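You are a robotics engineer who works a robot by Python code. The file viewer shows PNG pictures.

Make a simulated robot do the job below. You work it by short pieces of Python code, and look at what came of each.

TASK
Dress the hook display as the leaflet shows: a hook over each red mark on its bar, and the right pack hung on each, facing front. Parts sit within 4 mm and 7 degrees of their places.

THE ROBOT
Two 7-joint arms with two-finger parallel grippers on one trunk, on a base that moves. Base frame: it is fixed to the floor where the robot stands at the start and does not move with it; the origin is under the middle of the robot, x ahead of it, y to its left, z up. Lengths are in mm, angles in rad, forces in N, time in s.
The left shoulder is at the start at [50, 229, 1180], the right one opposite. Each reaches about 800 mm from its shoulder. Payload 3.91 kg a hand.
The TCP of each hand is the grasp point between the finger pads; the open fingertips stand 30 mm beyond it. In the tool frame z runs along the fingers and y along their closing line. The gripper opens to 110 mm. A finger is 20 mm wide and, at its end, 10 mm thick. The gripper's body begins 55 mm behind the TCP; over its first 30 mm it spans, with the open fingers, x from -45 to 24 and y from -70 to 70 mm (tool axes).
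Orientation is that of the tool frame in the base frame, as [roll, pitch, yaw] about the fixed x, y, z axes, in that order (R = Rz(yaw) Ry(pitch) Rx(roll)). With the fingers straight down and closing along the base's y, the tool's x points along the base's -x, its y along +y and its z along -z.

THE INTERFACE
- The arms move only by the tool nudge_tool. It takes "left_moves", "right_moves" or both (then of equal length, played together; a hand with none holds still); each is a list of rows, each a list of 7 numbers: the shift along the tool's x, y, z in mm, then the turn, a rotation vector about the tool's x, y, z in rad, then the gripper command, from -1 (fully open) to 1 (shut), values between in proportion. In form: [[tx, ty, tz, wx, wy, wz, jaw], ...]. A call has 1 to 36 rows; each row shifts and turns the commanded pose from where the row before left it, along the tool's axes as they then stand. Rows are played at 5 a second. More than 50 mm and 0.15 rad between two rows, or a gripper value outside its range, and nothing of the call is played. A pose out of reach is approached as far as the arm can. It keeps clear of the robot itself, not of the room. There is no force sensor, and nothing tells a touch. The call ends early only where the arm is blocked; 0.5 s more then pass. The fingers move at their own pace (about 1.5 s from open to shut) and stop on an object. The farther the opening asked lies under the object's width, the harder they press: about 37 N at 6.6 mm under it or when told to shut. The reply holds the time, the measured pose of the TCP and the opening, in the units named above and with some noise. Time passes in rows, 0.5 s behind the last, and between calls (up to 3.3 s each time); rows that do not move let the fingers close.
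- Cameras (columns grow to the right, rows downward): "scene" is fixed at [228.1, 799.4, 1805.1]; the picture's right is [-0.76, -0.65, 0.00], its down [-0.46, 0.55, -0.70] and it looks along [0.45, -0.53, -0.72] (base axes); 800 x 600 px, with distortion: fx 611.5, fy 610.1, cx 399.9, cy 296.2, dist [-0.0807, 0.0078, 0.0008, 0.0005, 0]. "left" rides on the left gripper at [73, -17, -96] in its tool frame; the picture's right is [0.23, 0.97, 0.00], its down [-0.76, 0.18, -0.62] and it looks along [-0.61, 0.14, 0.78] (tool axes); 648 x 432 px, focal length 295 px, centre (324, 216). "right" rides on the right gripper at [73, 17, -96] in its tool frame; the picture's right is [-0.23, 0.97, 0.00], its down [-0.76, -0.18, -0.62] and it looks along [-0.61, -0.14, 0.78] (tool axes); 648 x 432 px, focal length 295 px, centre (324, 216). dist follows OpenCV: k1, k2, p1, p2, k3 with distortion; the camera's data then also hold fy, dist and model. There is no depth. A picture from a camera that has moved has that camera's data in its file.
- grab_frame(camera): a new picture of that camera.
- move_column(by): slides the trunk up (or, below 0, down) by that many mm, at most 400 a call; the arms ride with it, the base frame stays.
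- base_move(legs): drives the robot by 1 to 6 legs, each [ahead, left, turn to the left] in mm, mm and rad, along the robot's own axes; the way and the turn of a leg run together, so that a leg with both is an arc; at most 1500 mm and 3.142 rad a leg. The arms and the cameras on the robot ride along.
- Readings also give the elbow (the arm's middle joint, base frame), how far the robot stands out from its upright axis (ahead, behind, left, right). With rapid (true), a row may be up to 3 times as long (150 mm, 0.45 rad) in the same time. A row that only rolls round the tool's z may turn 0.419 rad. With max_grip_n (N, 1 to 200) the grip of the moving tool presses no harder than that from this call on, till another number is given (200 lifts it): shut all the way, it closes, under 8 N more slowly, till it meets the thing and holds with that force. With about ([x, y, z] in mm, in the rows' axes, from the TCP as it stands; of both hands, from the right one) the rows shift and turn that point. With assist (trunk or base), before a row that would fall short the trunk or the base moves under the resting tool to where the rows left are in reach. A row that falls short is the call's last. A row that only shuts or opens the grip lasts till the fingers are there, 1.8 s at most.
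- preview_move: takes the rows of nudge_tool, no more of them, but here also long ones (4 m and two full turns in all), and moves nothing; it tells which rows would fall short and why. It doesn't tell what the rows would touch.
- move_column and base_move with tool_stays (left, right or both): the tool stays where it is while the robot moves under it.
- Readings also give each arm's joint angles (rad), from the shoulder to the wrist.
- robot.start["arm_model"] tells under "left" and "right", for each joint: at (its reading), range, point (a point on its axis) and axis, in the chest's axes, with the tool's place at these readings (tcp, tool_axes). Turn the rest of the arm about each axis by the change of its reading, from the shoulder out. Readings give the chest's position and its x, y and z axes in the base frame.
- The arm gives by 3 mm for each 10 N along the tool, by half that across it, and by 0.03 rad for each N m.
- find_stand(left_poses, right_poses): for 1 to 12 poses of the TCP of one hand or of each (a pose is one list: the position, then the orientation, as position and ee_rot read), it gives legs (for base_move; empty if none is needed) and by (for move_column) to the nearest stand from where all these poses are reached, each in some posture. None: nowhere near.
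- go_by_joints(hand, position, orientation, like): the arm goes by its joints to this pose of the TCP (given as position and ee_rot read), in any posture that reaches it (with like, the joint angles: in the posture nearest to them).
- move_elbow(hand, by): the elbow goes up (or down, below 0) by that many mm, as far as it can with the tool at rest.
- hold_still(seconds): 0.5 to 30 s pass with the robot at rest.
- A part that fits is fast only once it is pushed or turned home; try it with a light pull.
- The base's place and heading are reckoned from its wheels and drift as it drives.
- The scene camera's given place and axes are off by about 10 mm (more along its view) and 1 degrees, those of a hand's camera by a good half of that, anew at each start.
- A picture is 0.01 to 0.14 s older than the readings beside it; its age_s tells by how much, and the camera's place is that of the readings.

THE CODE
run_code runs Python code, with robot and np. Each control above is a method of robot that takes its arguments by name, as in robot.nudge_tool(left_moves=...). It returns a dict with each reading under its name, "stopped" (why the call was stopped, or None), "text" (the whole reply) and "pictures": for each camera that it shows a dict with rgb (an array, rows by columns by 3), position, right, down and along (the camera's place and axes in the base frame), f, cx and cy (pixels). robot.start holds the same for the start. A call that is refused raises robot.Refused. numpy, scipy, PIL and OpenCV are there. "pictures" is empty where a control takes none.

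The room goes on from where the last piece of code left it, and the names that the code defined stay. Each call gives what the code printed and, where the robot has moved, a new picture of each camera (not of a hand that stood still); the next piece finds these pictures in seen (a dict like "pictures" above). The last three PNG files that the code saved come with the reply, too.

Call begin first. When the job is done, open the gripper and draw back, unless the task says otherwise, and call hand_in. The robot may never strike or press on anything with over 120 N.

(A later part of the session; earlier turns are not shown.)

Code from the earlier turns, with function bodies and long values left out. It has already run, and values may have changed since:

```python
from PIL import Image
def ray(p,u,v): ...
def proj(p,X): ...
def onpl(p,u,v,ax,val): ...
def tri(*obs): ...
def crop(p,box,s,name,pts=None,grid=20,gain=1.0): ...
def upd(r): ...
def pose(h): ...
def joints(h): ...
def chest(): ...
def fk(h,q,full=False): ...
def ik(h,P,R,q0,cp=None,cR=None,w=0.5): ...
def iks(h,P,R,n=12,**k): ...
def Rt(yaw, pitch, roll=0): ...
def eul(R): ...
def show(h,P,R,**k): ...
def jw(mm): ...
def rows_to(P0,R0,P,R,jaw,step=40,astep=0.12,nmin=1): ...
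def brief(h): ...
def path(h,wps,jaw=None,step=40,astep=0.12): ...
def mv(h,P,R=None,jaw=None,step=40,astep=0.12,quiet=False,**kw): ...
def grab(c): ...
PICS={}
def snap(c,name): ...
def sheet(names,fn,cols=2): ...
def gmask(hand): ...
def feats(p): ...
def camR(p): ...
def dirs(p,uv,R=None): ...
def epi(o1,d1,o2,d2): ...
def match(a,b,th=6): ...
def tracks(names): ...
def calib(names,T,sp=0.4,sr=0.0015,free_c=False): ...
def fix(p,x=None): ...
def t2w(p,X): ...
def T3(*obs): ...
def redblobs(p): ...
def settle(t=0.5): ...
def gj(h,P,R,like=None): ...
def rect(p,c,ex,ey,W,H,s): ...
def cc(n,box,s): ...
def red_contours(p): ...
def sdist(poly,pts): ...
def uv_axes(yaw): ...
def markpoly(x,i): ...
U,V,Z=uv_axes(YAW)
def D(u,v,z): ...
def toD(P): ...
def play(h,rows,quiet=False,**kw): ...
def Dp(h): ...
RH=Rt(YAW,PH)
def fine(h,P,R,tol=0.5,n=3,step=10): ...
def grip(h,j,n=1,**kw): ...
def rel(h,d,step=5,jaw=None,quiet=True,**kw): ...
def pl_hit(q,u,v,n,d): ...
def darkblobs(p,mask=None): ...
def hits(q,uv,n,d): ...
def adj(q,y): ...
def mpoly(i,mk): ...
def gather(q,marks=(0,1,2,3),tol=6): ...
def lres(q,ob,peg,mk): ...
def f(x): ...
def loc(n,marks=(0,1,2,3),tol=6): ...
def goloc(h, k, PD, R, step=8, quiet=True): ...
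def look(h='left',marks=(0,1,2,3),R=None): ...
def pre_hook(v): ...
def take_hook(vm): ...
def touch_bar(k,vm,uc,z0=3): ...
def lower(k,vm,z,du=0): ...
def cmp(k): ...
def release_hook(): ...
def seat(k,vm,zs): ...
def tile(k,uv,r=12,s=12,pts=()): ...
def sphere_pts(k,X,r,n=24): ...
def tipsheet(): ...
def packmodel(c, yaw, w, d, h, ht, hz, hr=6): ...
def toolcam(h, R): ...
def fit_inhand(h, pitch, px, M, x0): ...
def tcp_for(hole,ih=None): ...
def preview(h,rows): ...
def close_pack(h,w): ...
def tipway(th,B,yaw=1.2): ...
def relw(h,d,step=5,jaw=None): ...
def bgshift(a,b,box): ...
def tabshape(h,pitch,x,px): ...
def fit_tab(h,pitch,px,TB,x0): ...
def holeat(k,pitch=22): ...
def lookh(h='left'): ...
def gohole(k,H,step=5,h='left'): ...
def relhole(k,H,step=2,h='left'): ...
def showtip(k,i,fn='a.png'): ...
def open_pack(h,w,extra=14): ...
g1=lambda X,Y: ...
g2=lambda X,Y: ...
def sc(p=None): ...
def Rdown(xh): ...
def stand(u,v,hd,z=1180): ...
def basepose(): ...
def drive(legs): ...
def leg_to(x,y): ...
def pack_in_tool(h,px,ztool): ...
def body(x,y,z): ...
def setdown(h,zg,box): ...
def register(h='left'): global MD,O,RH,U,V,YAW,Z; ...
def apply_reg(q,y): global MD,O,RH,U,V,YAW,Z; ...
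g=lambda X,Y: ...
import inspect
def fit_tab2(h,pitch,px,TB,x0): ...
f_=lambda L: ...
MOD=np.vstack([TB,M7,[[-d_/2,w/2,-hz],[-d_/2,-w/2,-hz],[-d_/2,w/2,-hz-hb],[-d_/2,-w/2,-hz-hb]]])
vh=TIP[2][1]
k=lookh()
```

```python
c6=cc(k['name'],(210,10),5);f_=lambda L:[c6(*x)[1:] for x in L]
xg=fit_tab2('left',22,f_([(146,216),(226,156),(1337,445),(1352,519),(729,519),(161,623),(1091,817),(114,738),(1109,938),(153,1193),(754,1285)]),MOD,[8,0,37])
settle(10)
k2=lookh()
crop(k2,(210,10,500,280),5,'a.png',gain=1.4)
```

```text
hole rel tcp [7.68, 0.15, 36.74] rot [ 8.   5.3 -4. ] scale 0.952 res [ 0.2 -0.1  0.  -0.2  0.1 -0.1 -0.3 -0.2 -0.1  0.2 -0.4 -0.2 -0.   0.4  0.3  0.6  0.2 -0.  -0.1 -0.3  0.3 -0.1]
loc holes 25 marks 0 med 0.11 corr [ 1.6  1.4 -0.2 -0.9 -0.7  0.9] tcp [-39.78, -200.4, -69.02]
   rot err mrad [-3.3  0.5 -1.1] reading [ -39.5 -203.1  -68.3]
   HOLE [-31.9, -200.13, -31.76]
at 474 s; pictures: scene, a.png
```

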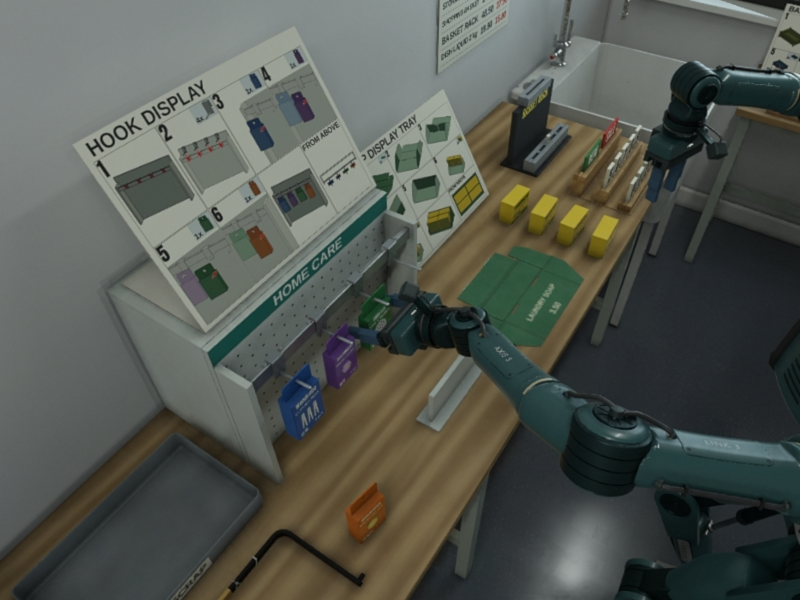

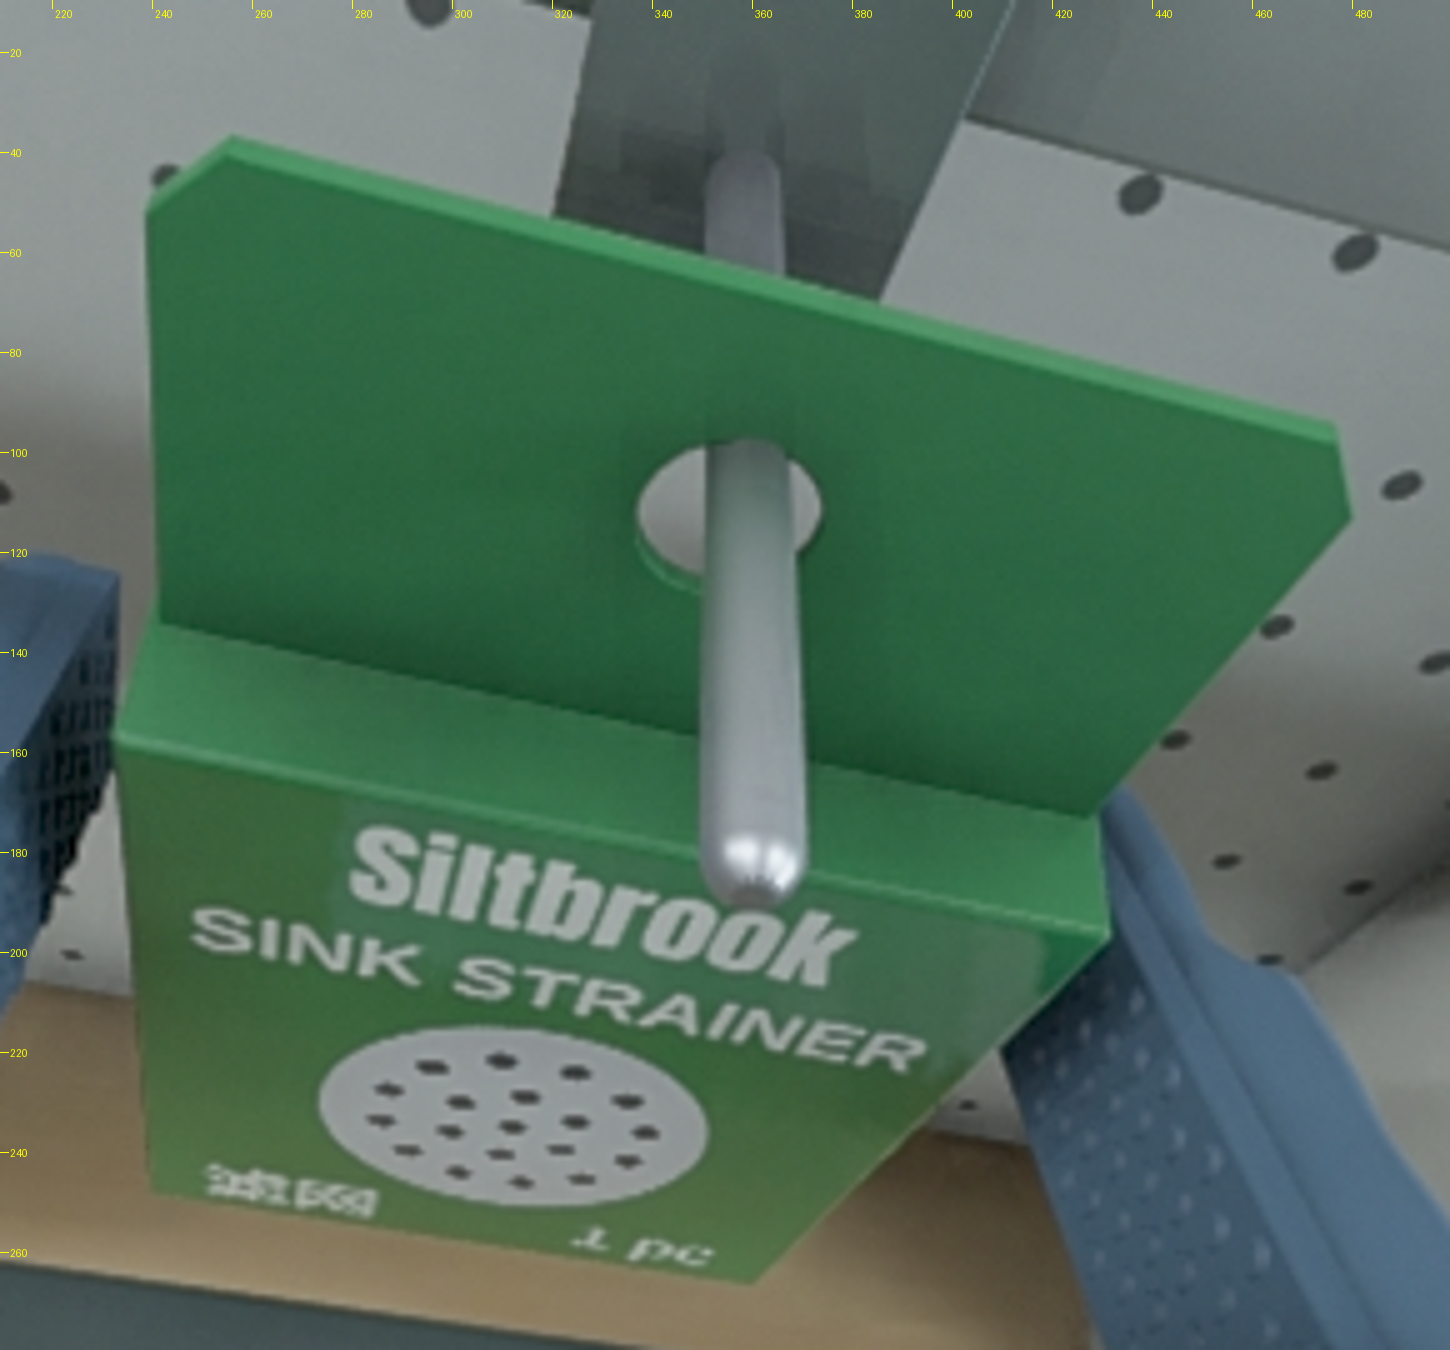

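```python
rel('left',[-45,0,0],step=6)
rel('left',[-25,0,35],step=12)
k=look('left',marks=())
crop(k,(60,0,560,260),3,'a.png',gain=1.3)
print([n for n in PICS][-70:])
```

```text
rel [-45, 0, 0] -> [ -86.8 -200.8  -67.8] open 81.3
rel [-25, 0, 35] -> [-111.2 -202.2  -33.9] open 81.3
loc holes 55 marks 0 med 0.12 corr [ 1.4  1.2 -0.7 -1.4  0.5 -1.5] tcp [-110.36, -200.29, -34.56]
['T1', 'T2', 'T3', 'PB1', 'PB2', 'PB3', 'PB4', 'V44', 'F1', 'F2', 'F3', 'F4', 'F5', 'F6', 'F7', 'F8', 'F9', 'PB5', 'PB6', 'PB7', 'V45', 'V46', 'V47', 'V48', 'V49', 'V50', 'V51', 'V52', 'V53', 'Q1', 'Q2', 'Q3', 'Q4', 'Q5', 'Q6', 'Q7', 'Q8', 'Q9', 'Q10', 'V54', 'PP1', 'PP2', 'PP3', 'PP4', 'V55', 'V56', 'V57', 'V58', 'V59', 'V60', 'V61', 'V62', 'Q11', 'Q12', 'G6', 'G7', 'G8', 'G9', 'V63', 'H4', 'H5', 'V64', 'V65', 'V66', 'V67', 'V68', 'V69', 'V70', 'V71', 'V72']
at 478 s; pictures: scene, left, a.png
```

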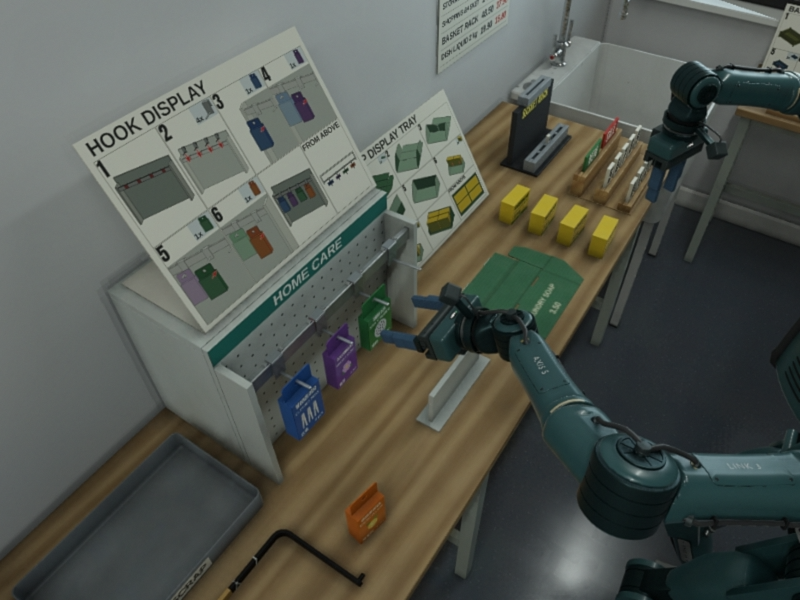

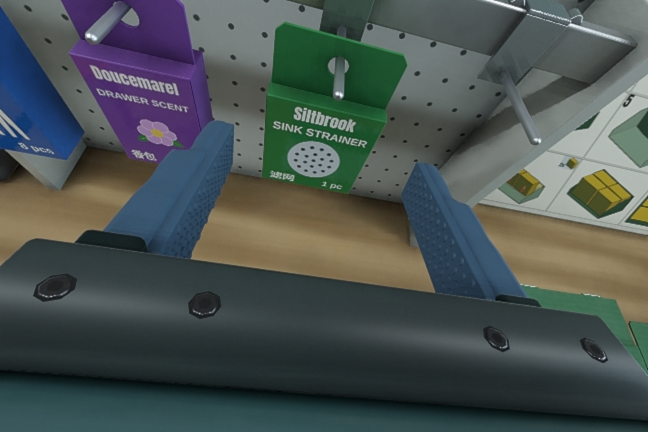

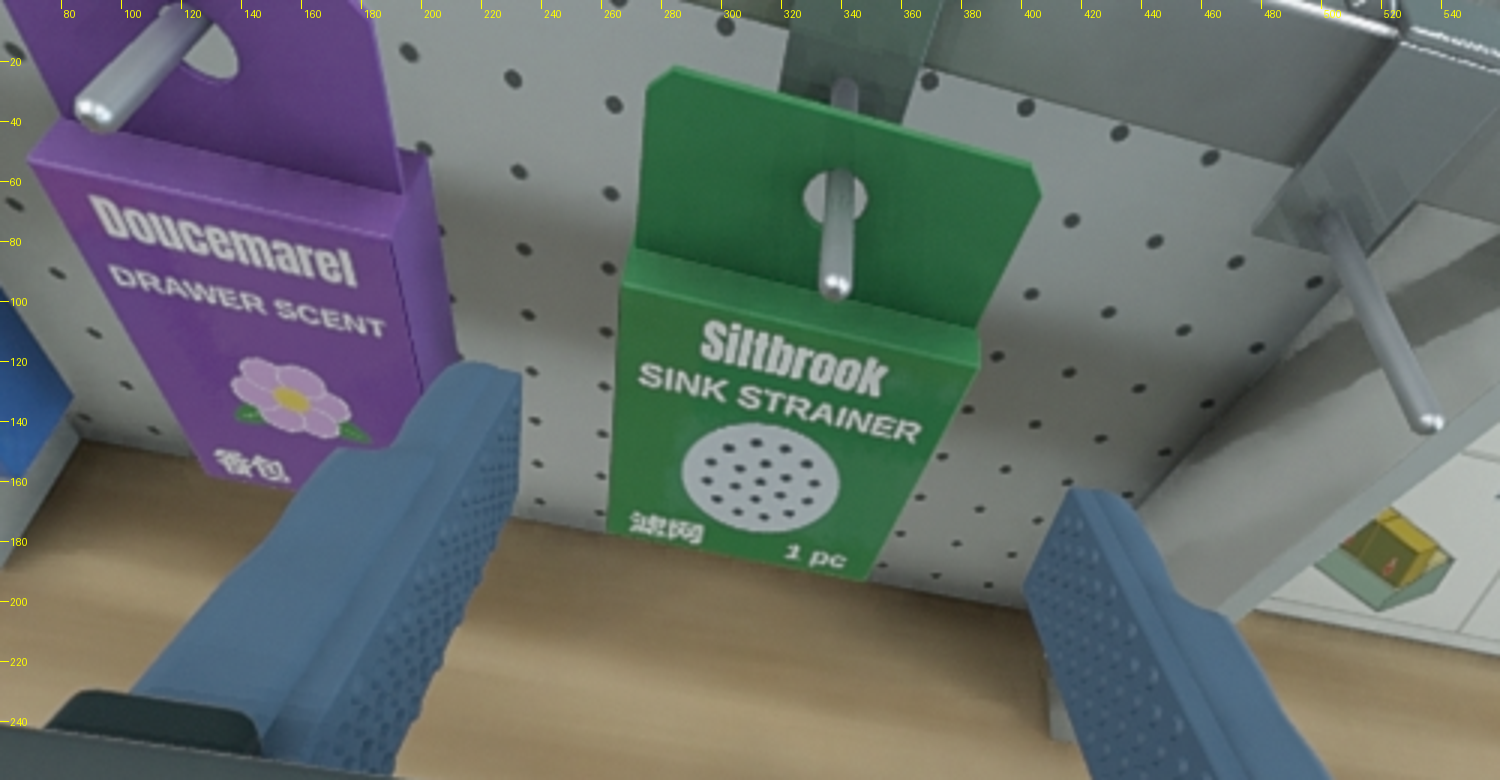

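```python
hO=onpl(fix('H1'),125,98,2,953.4);print(hO,toD(hO))
RB=Rt(0,22)
rows=path('left',[(D(-190,-190,-35),RH),(np.array([hO[0]-90,hO[1],1020]),RB)],jw(84),30,0.1);preview('left',rows);play('left',rows)
snap('left','O1')
crop(fix('O1'),(200,60,440,280),5,'a.png')
```

```text
[549.3 539.6 953.4] [-183.6   42.3 -165.5]
every row is in reach
t 480.5 left P [ 459.8  541.  1021.6] z [0.927, 0.003, -0.375] y [0.002, -1.0, -0.005] open 84.0 q [1.87, 1.64, -2.13, 1.82, 1.06, -0.15, -2.7] elb [-6.5, 539.0, 1166.2] chest [17.1, -2.0, 1178.9]
at 480 s; pictures: scene, left, a.png
```

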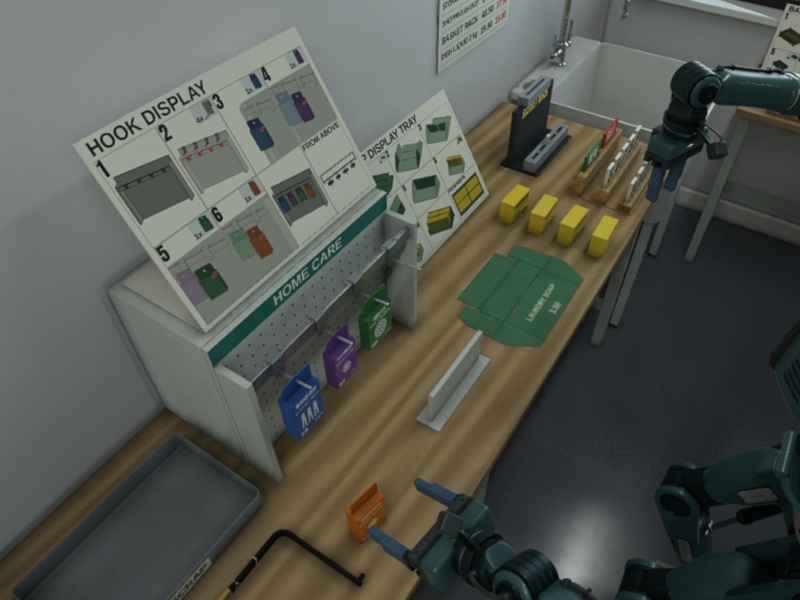

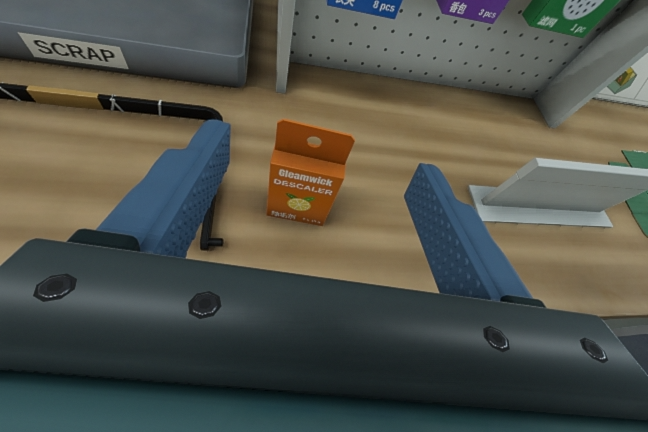

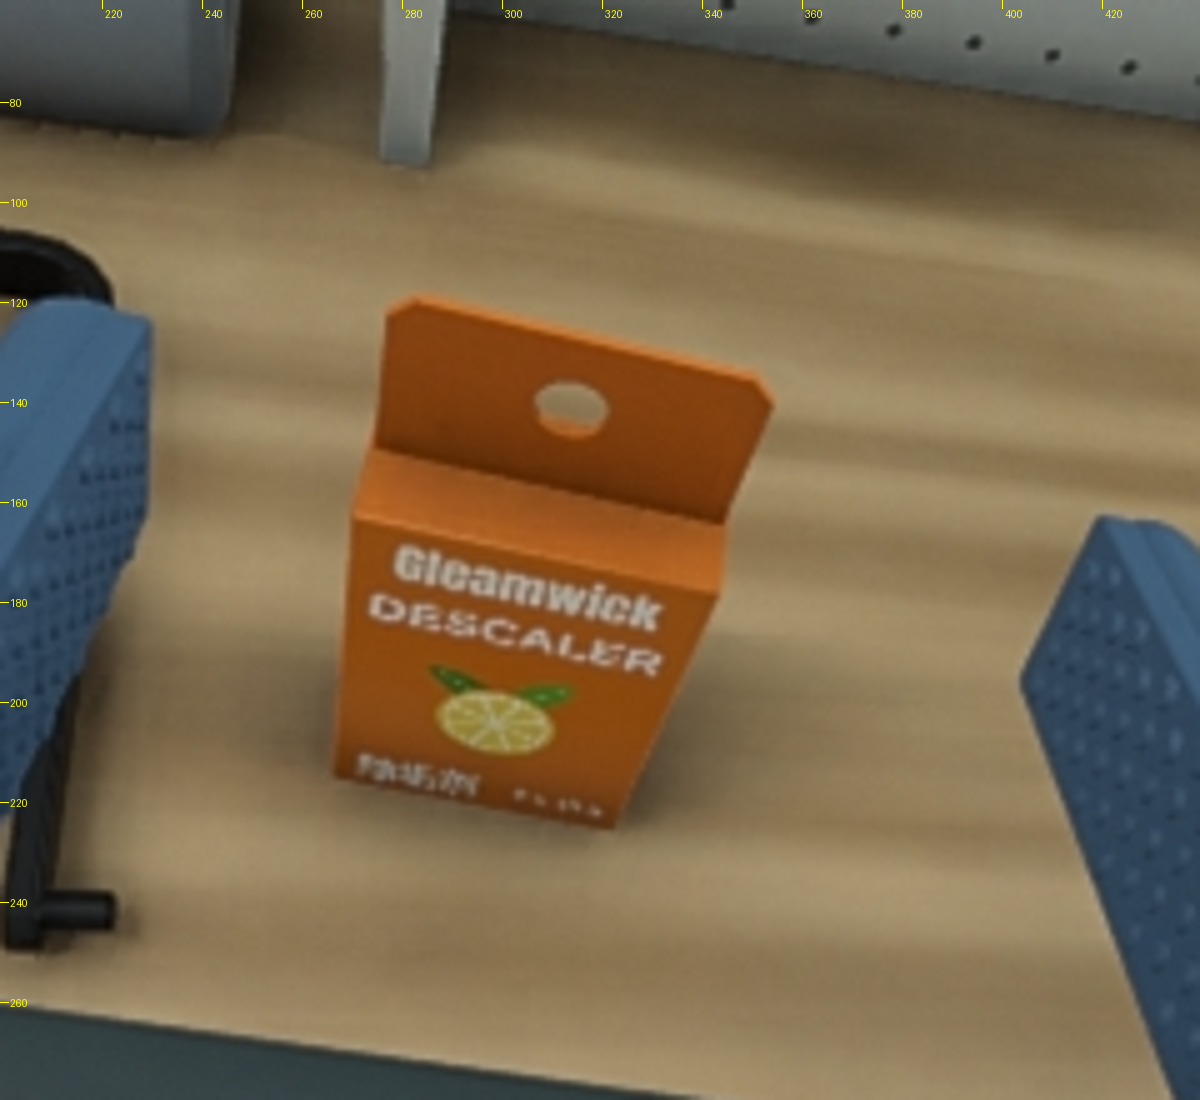

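```python
c1=cc('O1',(200,60),5)
BL=onpl(fix('O1'),*c1(332,776)[1:],2,850);BR=onpl(fix('O1'),*c1(614,829)[1:],2,850)
print(BL,BR,np.linalg.norm(BL-BR),np.degrees(np.arctan2(-(BL-BR)[0],(BL-BR)[1])))
for zt in (932,935,938):
    TL=onpl(fix('O1'),*c1(354,514)[1:],2,zt);TR=onpl(fix('O1'),*c1(720,595)[1:],2,zt)
    a_=onpl(fix('O1'),*c1(373,447)[1:],2,zt);b_=onpl(fix('O1'),*c1(724,522)[1:],2,zt)
    print(zt,TL,TR,np.linalg.norm(TL-TR),np.degrees(np.arctan2(-(TL-TR)[0],(TL-TR)[1])),a_,b_)
r=upd(robot.move_elbow(hand='left',by=70));print(joints('left'),r['left_elbow'],pose('left')[0])
```

```text
[538.1 572.4 850. ] [536.6 514.8 850. ] 57.601286079119596 -1.5452557757909744
932 [540.2 571.9 932. ] [538.  514.4 932. ] 57.552512540054174 -2.2829403551988405 [553.8 571.2 932. ] [552.4 514.4 932. ]
935 [538.  571.7 935. ] [535.7 515.1 935. ] 56.60741796126995 -2.2829403551989524 [551.2 571.  935. ] [549.9 515.1 935. ]
938 [535.7 571.4 938. ] [533.4 515.8 938. ] 55.66232338248549 -2.2829403551989604 [548.7 570.7 938. ] [547.4 515.8 938. ]
[ 1.2  1.6 -1.5  1.8  0.9 -0.1 -2.5] [-1.1, 542.9, 1179.9] [ 460.3  541.1 1021.3]
at 484 s; pictures: scene
```

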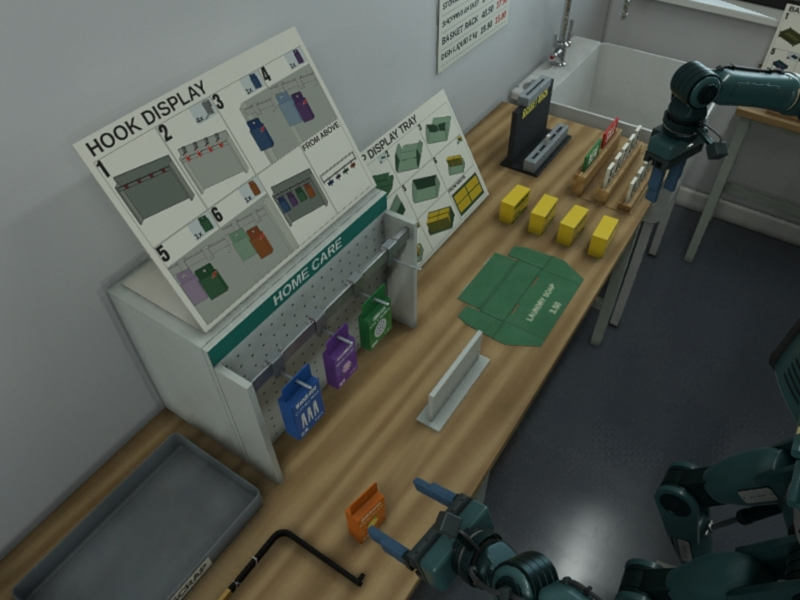

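```python
P,R=pose('left')
mv('left',P-110*V,RB,step=25)
drive([[0,110,0]])
print(joints('left'),pose('left')[0])
snap('left','O2')
crop(fix('O2'),(200,60,440,280),5,'a.png')
```

```text
t 485.4 left P [ 474.8  432.8 1019.8] z [0.927, 0.002, -0.374] y [0.003, -1.0, 0.001] open 84.0 q [1.28, 1.51, -1.57, 2.09, 0.21, -0.46, -1.8] elb [26.8, 541.6, 1167.9] chest [17.1, -1.9, 1178.6]
['time_s: 487.3', 'left_position: [458.5, 541.6, 1021.3]', 'left_opening: 84.0', 'left_elbow: [13.1, 652.2, 1169.7]', 'right_position: [459.9, -82.0, 1172.3]', 'right_opening: 45.4', 'right_elbow: [283.3, -314.6, 1298.6]', 'trunk travel left (down, up): [-399.0, 104.0]', 'robot x, y, heading: [-1.3, 111.7, 0.133]', 'stands out: [550.0, 295.0, 599.0, 525.0]', 'chest position: [0.8, 106.2, 1177.6]', 'chest axes: [[0.9908, 0.1353, 0.0], [-0.1353, 0.9908, -0.0003], [0.0, 0.0003, 1.0]]']
base [0.8, 106.2, 0.136]
[ 1.3  1.5 -1.6  2.1  0.2 -0.5 -1.8] [ 458.5  541.6 1021.3]
at 487 s; pictures: scene, right, a.png
```

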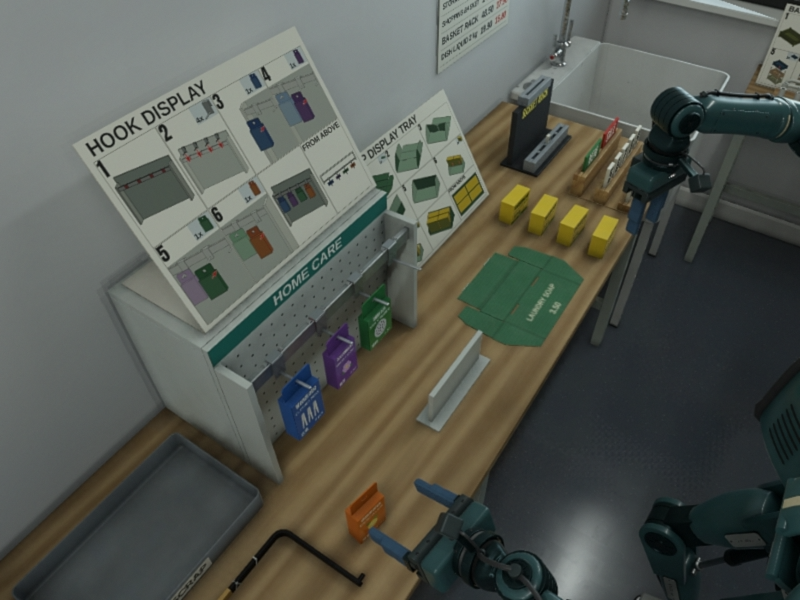

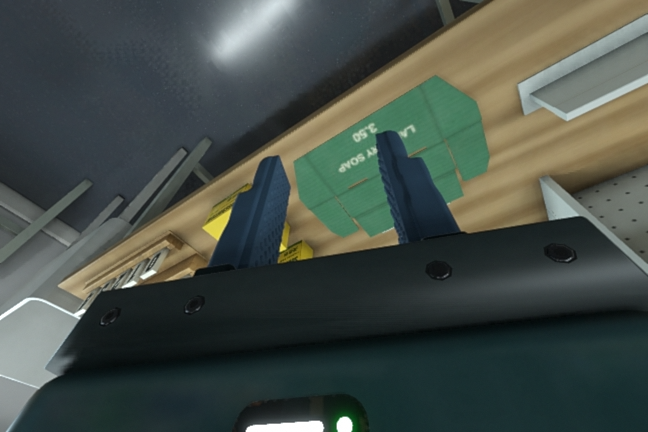

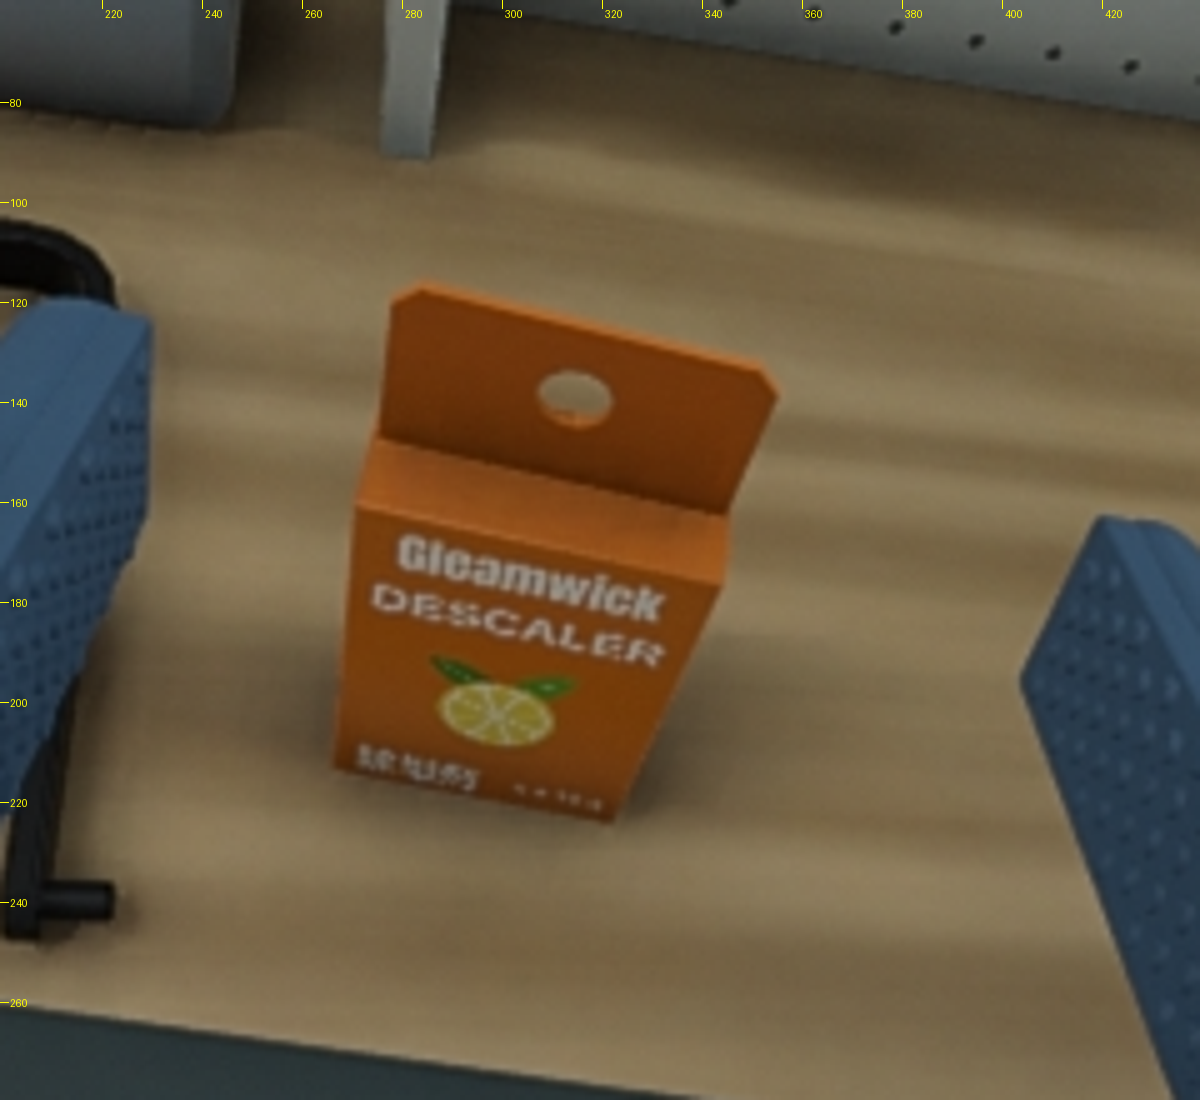

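```python
c1=cc('O2',(200,60),5);q=fix('O2')
BL=onpl(q,*c1(332,767)[1:],2,850);BR=onpl(q,*c1(613,823)[1:],2,850)
TL=onpl(q,*c1(357,503)[1:],2,934.5);TR=onpl(q,*c1(724,585)[1:],2,934.5)
print(BL,BR,TL,TR)
oy=-1.8;uo,vo,_=uv_axes(oy)
oc=(BL+BR+TL+TR)/4+14.5*uo;oc[2]=850;print(oc)
OR=dict(c=oc,yaw=oy,w=57,d=29,h=84.5,ht=116.5,hz=102.7)
RB=Rt(oy,22)
P=oc-65*uo;P[2]=945
rows=path('left',[(P,RB)],None,20,0.1);preview('left',rows);play('left',rows)
snap('left','O3')
crop(fix('O3'),(180,0,460,260),5,'a.png',pts=proj(fix('O3'),packmodel(**OR)),gain=1.3)
```

```text
[539.8 572.6 850. ] [537.9 514.9 850. ] [540.  572.1 934.5] [538.1 514.8 934.5]
[553.5 543.1 850. ]
every row is in reach
t 488.9 left P [488.9 544.8 943.6] z [0.927, -0.033, -0.373] y [-0.034, -0.999, 0.002] open 84.0 q [1.06, 1.35, -1.53, 1.86, -0.23, -0.36, -1.44] elb [54.4, 647.0, 1134.8] chest [0.7, 106.2, 1177.6]
at 489 s; pictures: scene, left, a.png
```

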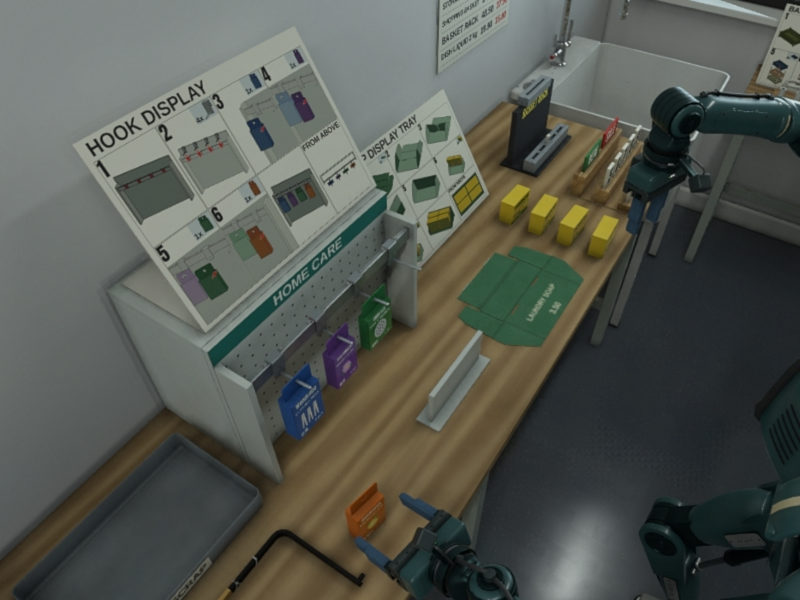

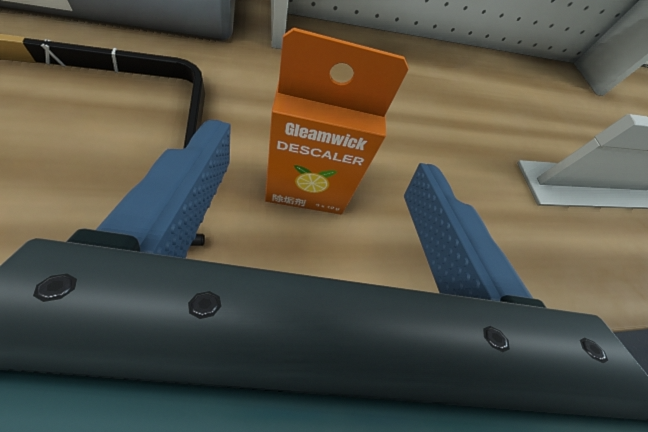

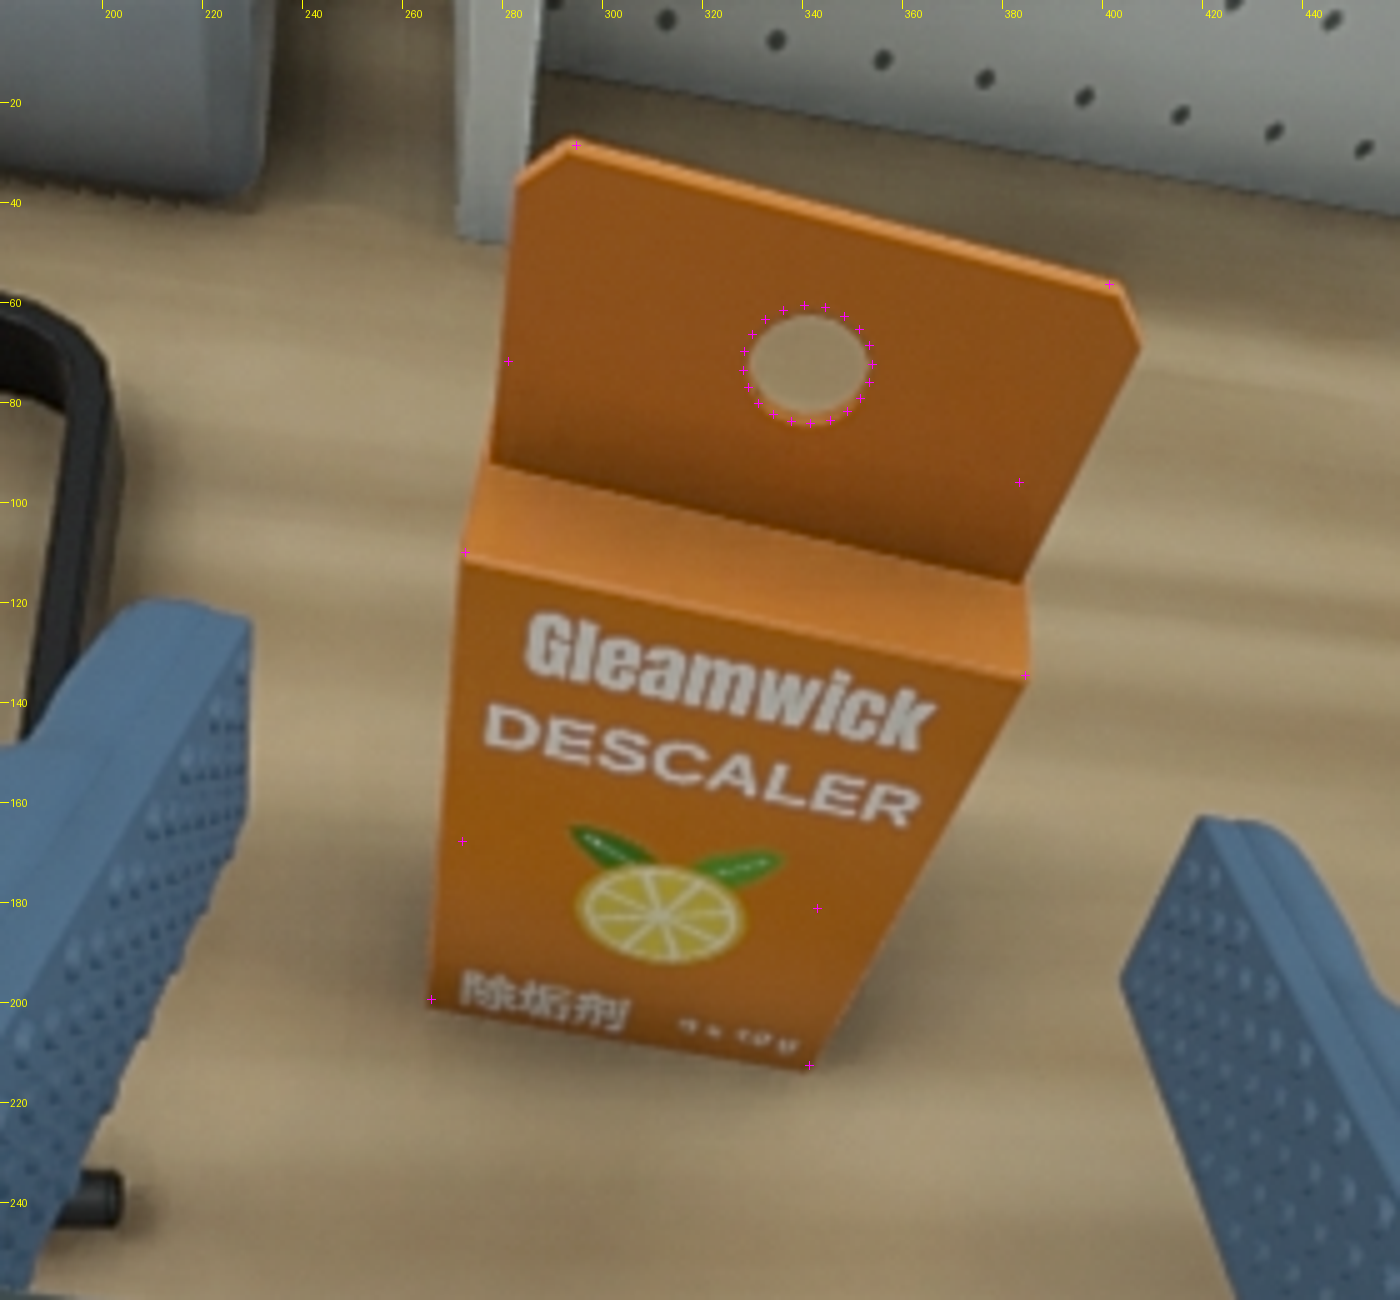

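```python
P1=oc-32*uo;P1[2]=924
P2=oc-8*uo;P2[2]=915.5
rows=path('left',[(P1,RB),(P2,RB)],None,10,0.1);preview('left',rows);play('left',rows)
snap('left','O4')
crop(PICS['O4'],(210,10,500,280),5,'a.png',gain=1.2)
```

```text
every row is in reach
t 490.6 left P [546.3 544.1 915.9] z [0.927, -0.033, -0.374] y [-0.034, -0.999, 0.002] open 84.0 q [1.06, 1.15, -1.52, 1.61, -0.24, -0.31, -1.44] elb [105.2, 632.1, 1110.8] chest [0.9, 106.2, 1177.6]
at 491 s; pictures: scene, left, a.png
```

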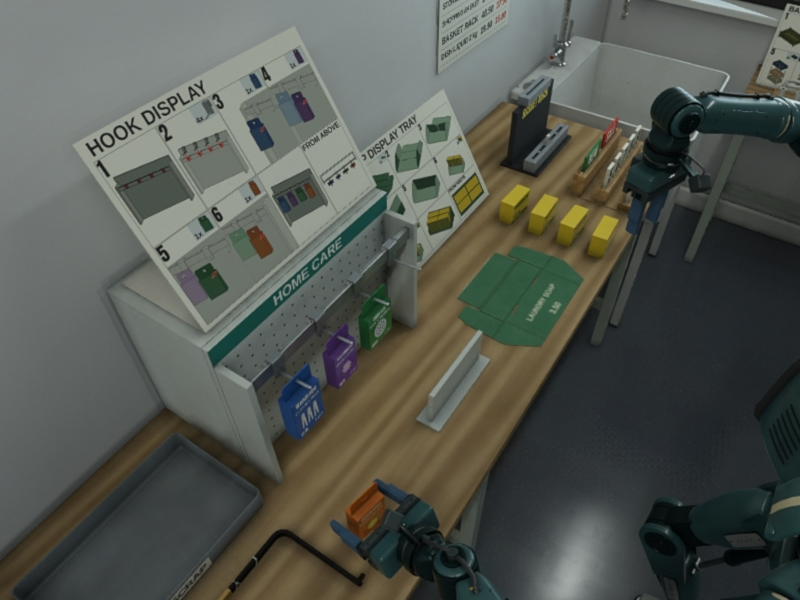

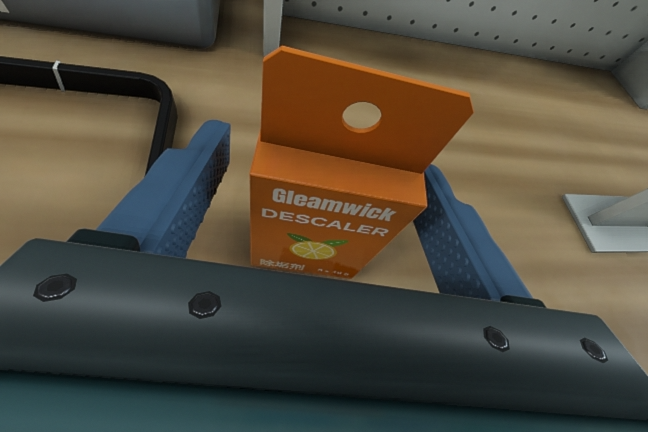

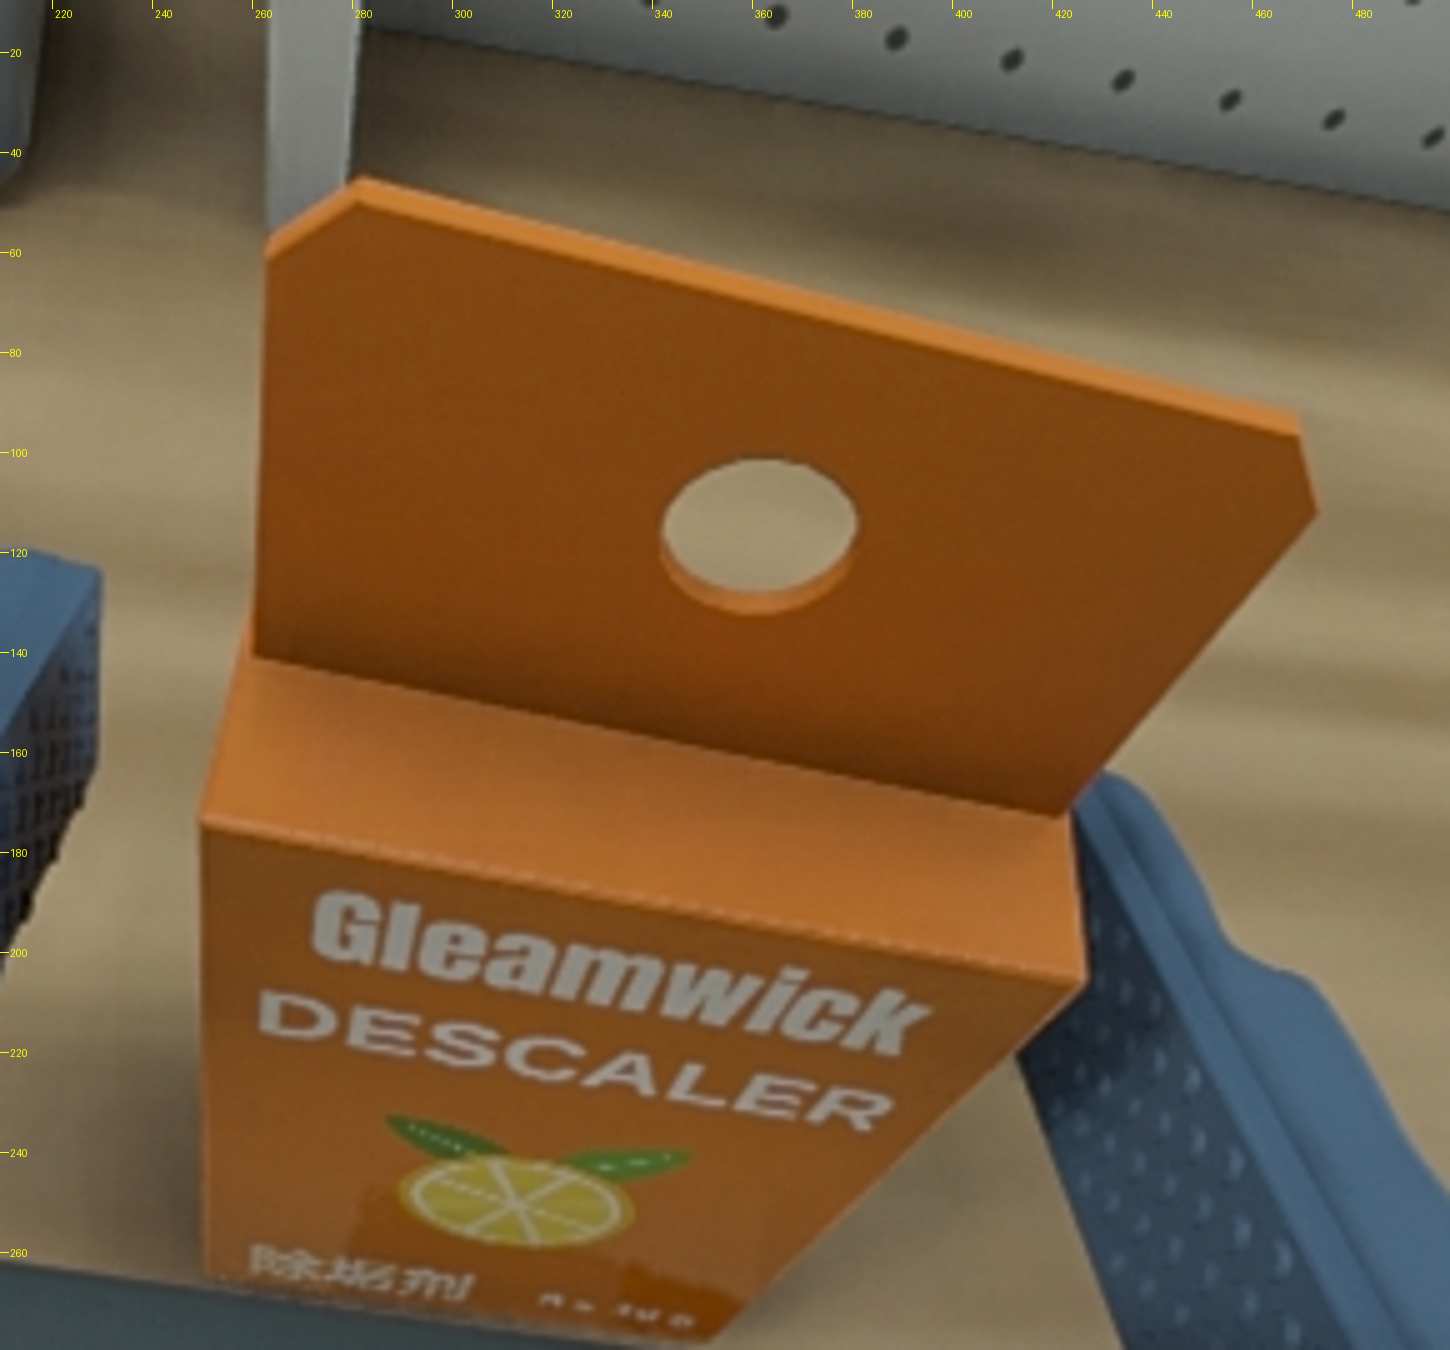

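```python
c3=cc('O4',(210,10),5);f_=lambda L:[c3(*x)[1:] for x in L]
px=f_([(199,820),(1087,984),(205,1278),(708,1345),(759,535),(252,656),(1063,819)]);px[2]=None;px[3]=None
x=fit_inhand('left',22,px,OR,[8,0,37])
TB=tabshape('left',22,x,f_([(266,263),(354,200),(1300,438),(1319,514),(759,535),(252,656),(1063,819)]));print(TB)
hb,hz,d_=x[7],x[8],x[6];w=57
MODO=np.vstack([TB,[[-d_/2,w/2,-hz],[-d_/2,-w/2,-hz]]])
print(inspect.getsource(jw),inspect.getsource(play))
names=['PP2','PP3','PP4','V58','V59','V60','V61','V62']
ims=[PICS[n]['rgb'][:300,200:500] for n in names]
Image.fromarray(np.vstack([np.hstack(ims[:4]),np.hstack(ims[4:])])).resize((1600,800)).save('a.png')
names=['PB5','PB6','PB7','V47','V49','V50','V51','V52']
ims=[PICS[n]['rgb'][:300,200:500] for n in names]
Image.fromarray(np.vstack([np.hstack(ims[:4]),np.hstack(ims[4:])])).resize((1600,800)).save('b.png')
```

```text
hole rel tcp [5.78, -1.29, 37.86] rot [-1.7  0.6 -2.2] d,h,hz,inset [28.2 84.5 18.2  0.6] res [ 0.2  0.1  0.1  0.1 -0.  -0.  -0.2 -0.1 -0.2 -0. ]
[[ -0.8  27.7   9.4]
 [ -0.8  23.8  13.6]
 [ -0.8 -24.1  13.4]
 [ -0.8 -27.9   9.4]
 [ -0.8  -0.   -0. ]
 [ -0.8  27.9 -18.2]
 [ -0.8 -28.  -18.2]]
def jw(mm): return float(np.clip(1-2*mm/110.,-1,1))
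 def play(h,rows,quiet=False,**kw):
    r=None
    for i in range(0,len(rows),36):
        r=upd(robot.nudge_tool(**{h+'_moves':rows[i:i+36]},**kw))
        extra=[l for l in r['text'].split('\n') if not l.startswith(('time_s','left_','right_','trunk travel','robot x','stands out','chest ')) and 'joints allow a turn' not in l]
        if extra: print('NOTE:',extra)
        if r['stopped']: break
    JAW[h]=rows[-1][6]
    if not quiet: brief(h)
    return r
at 491 s; pictures: a.png, b.png
```

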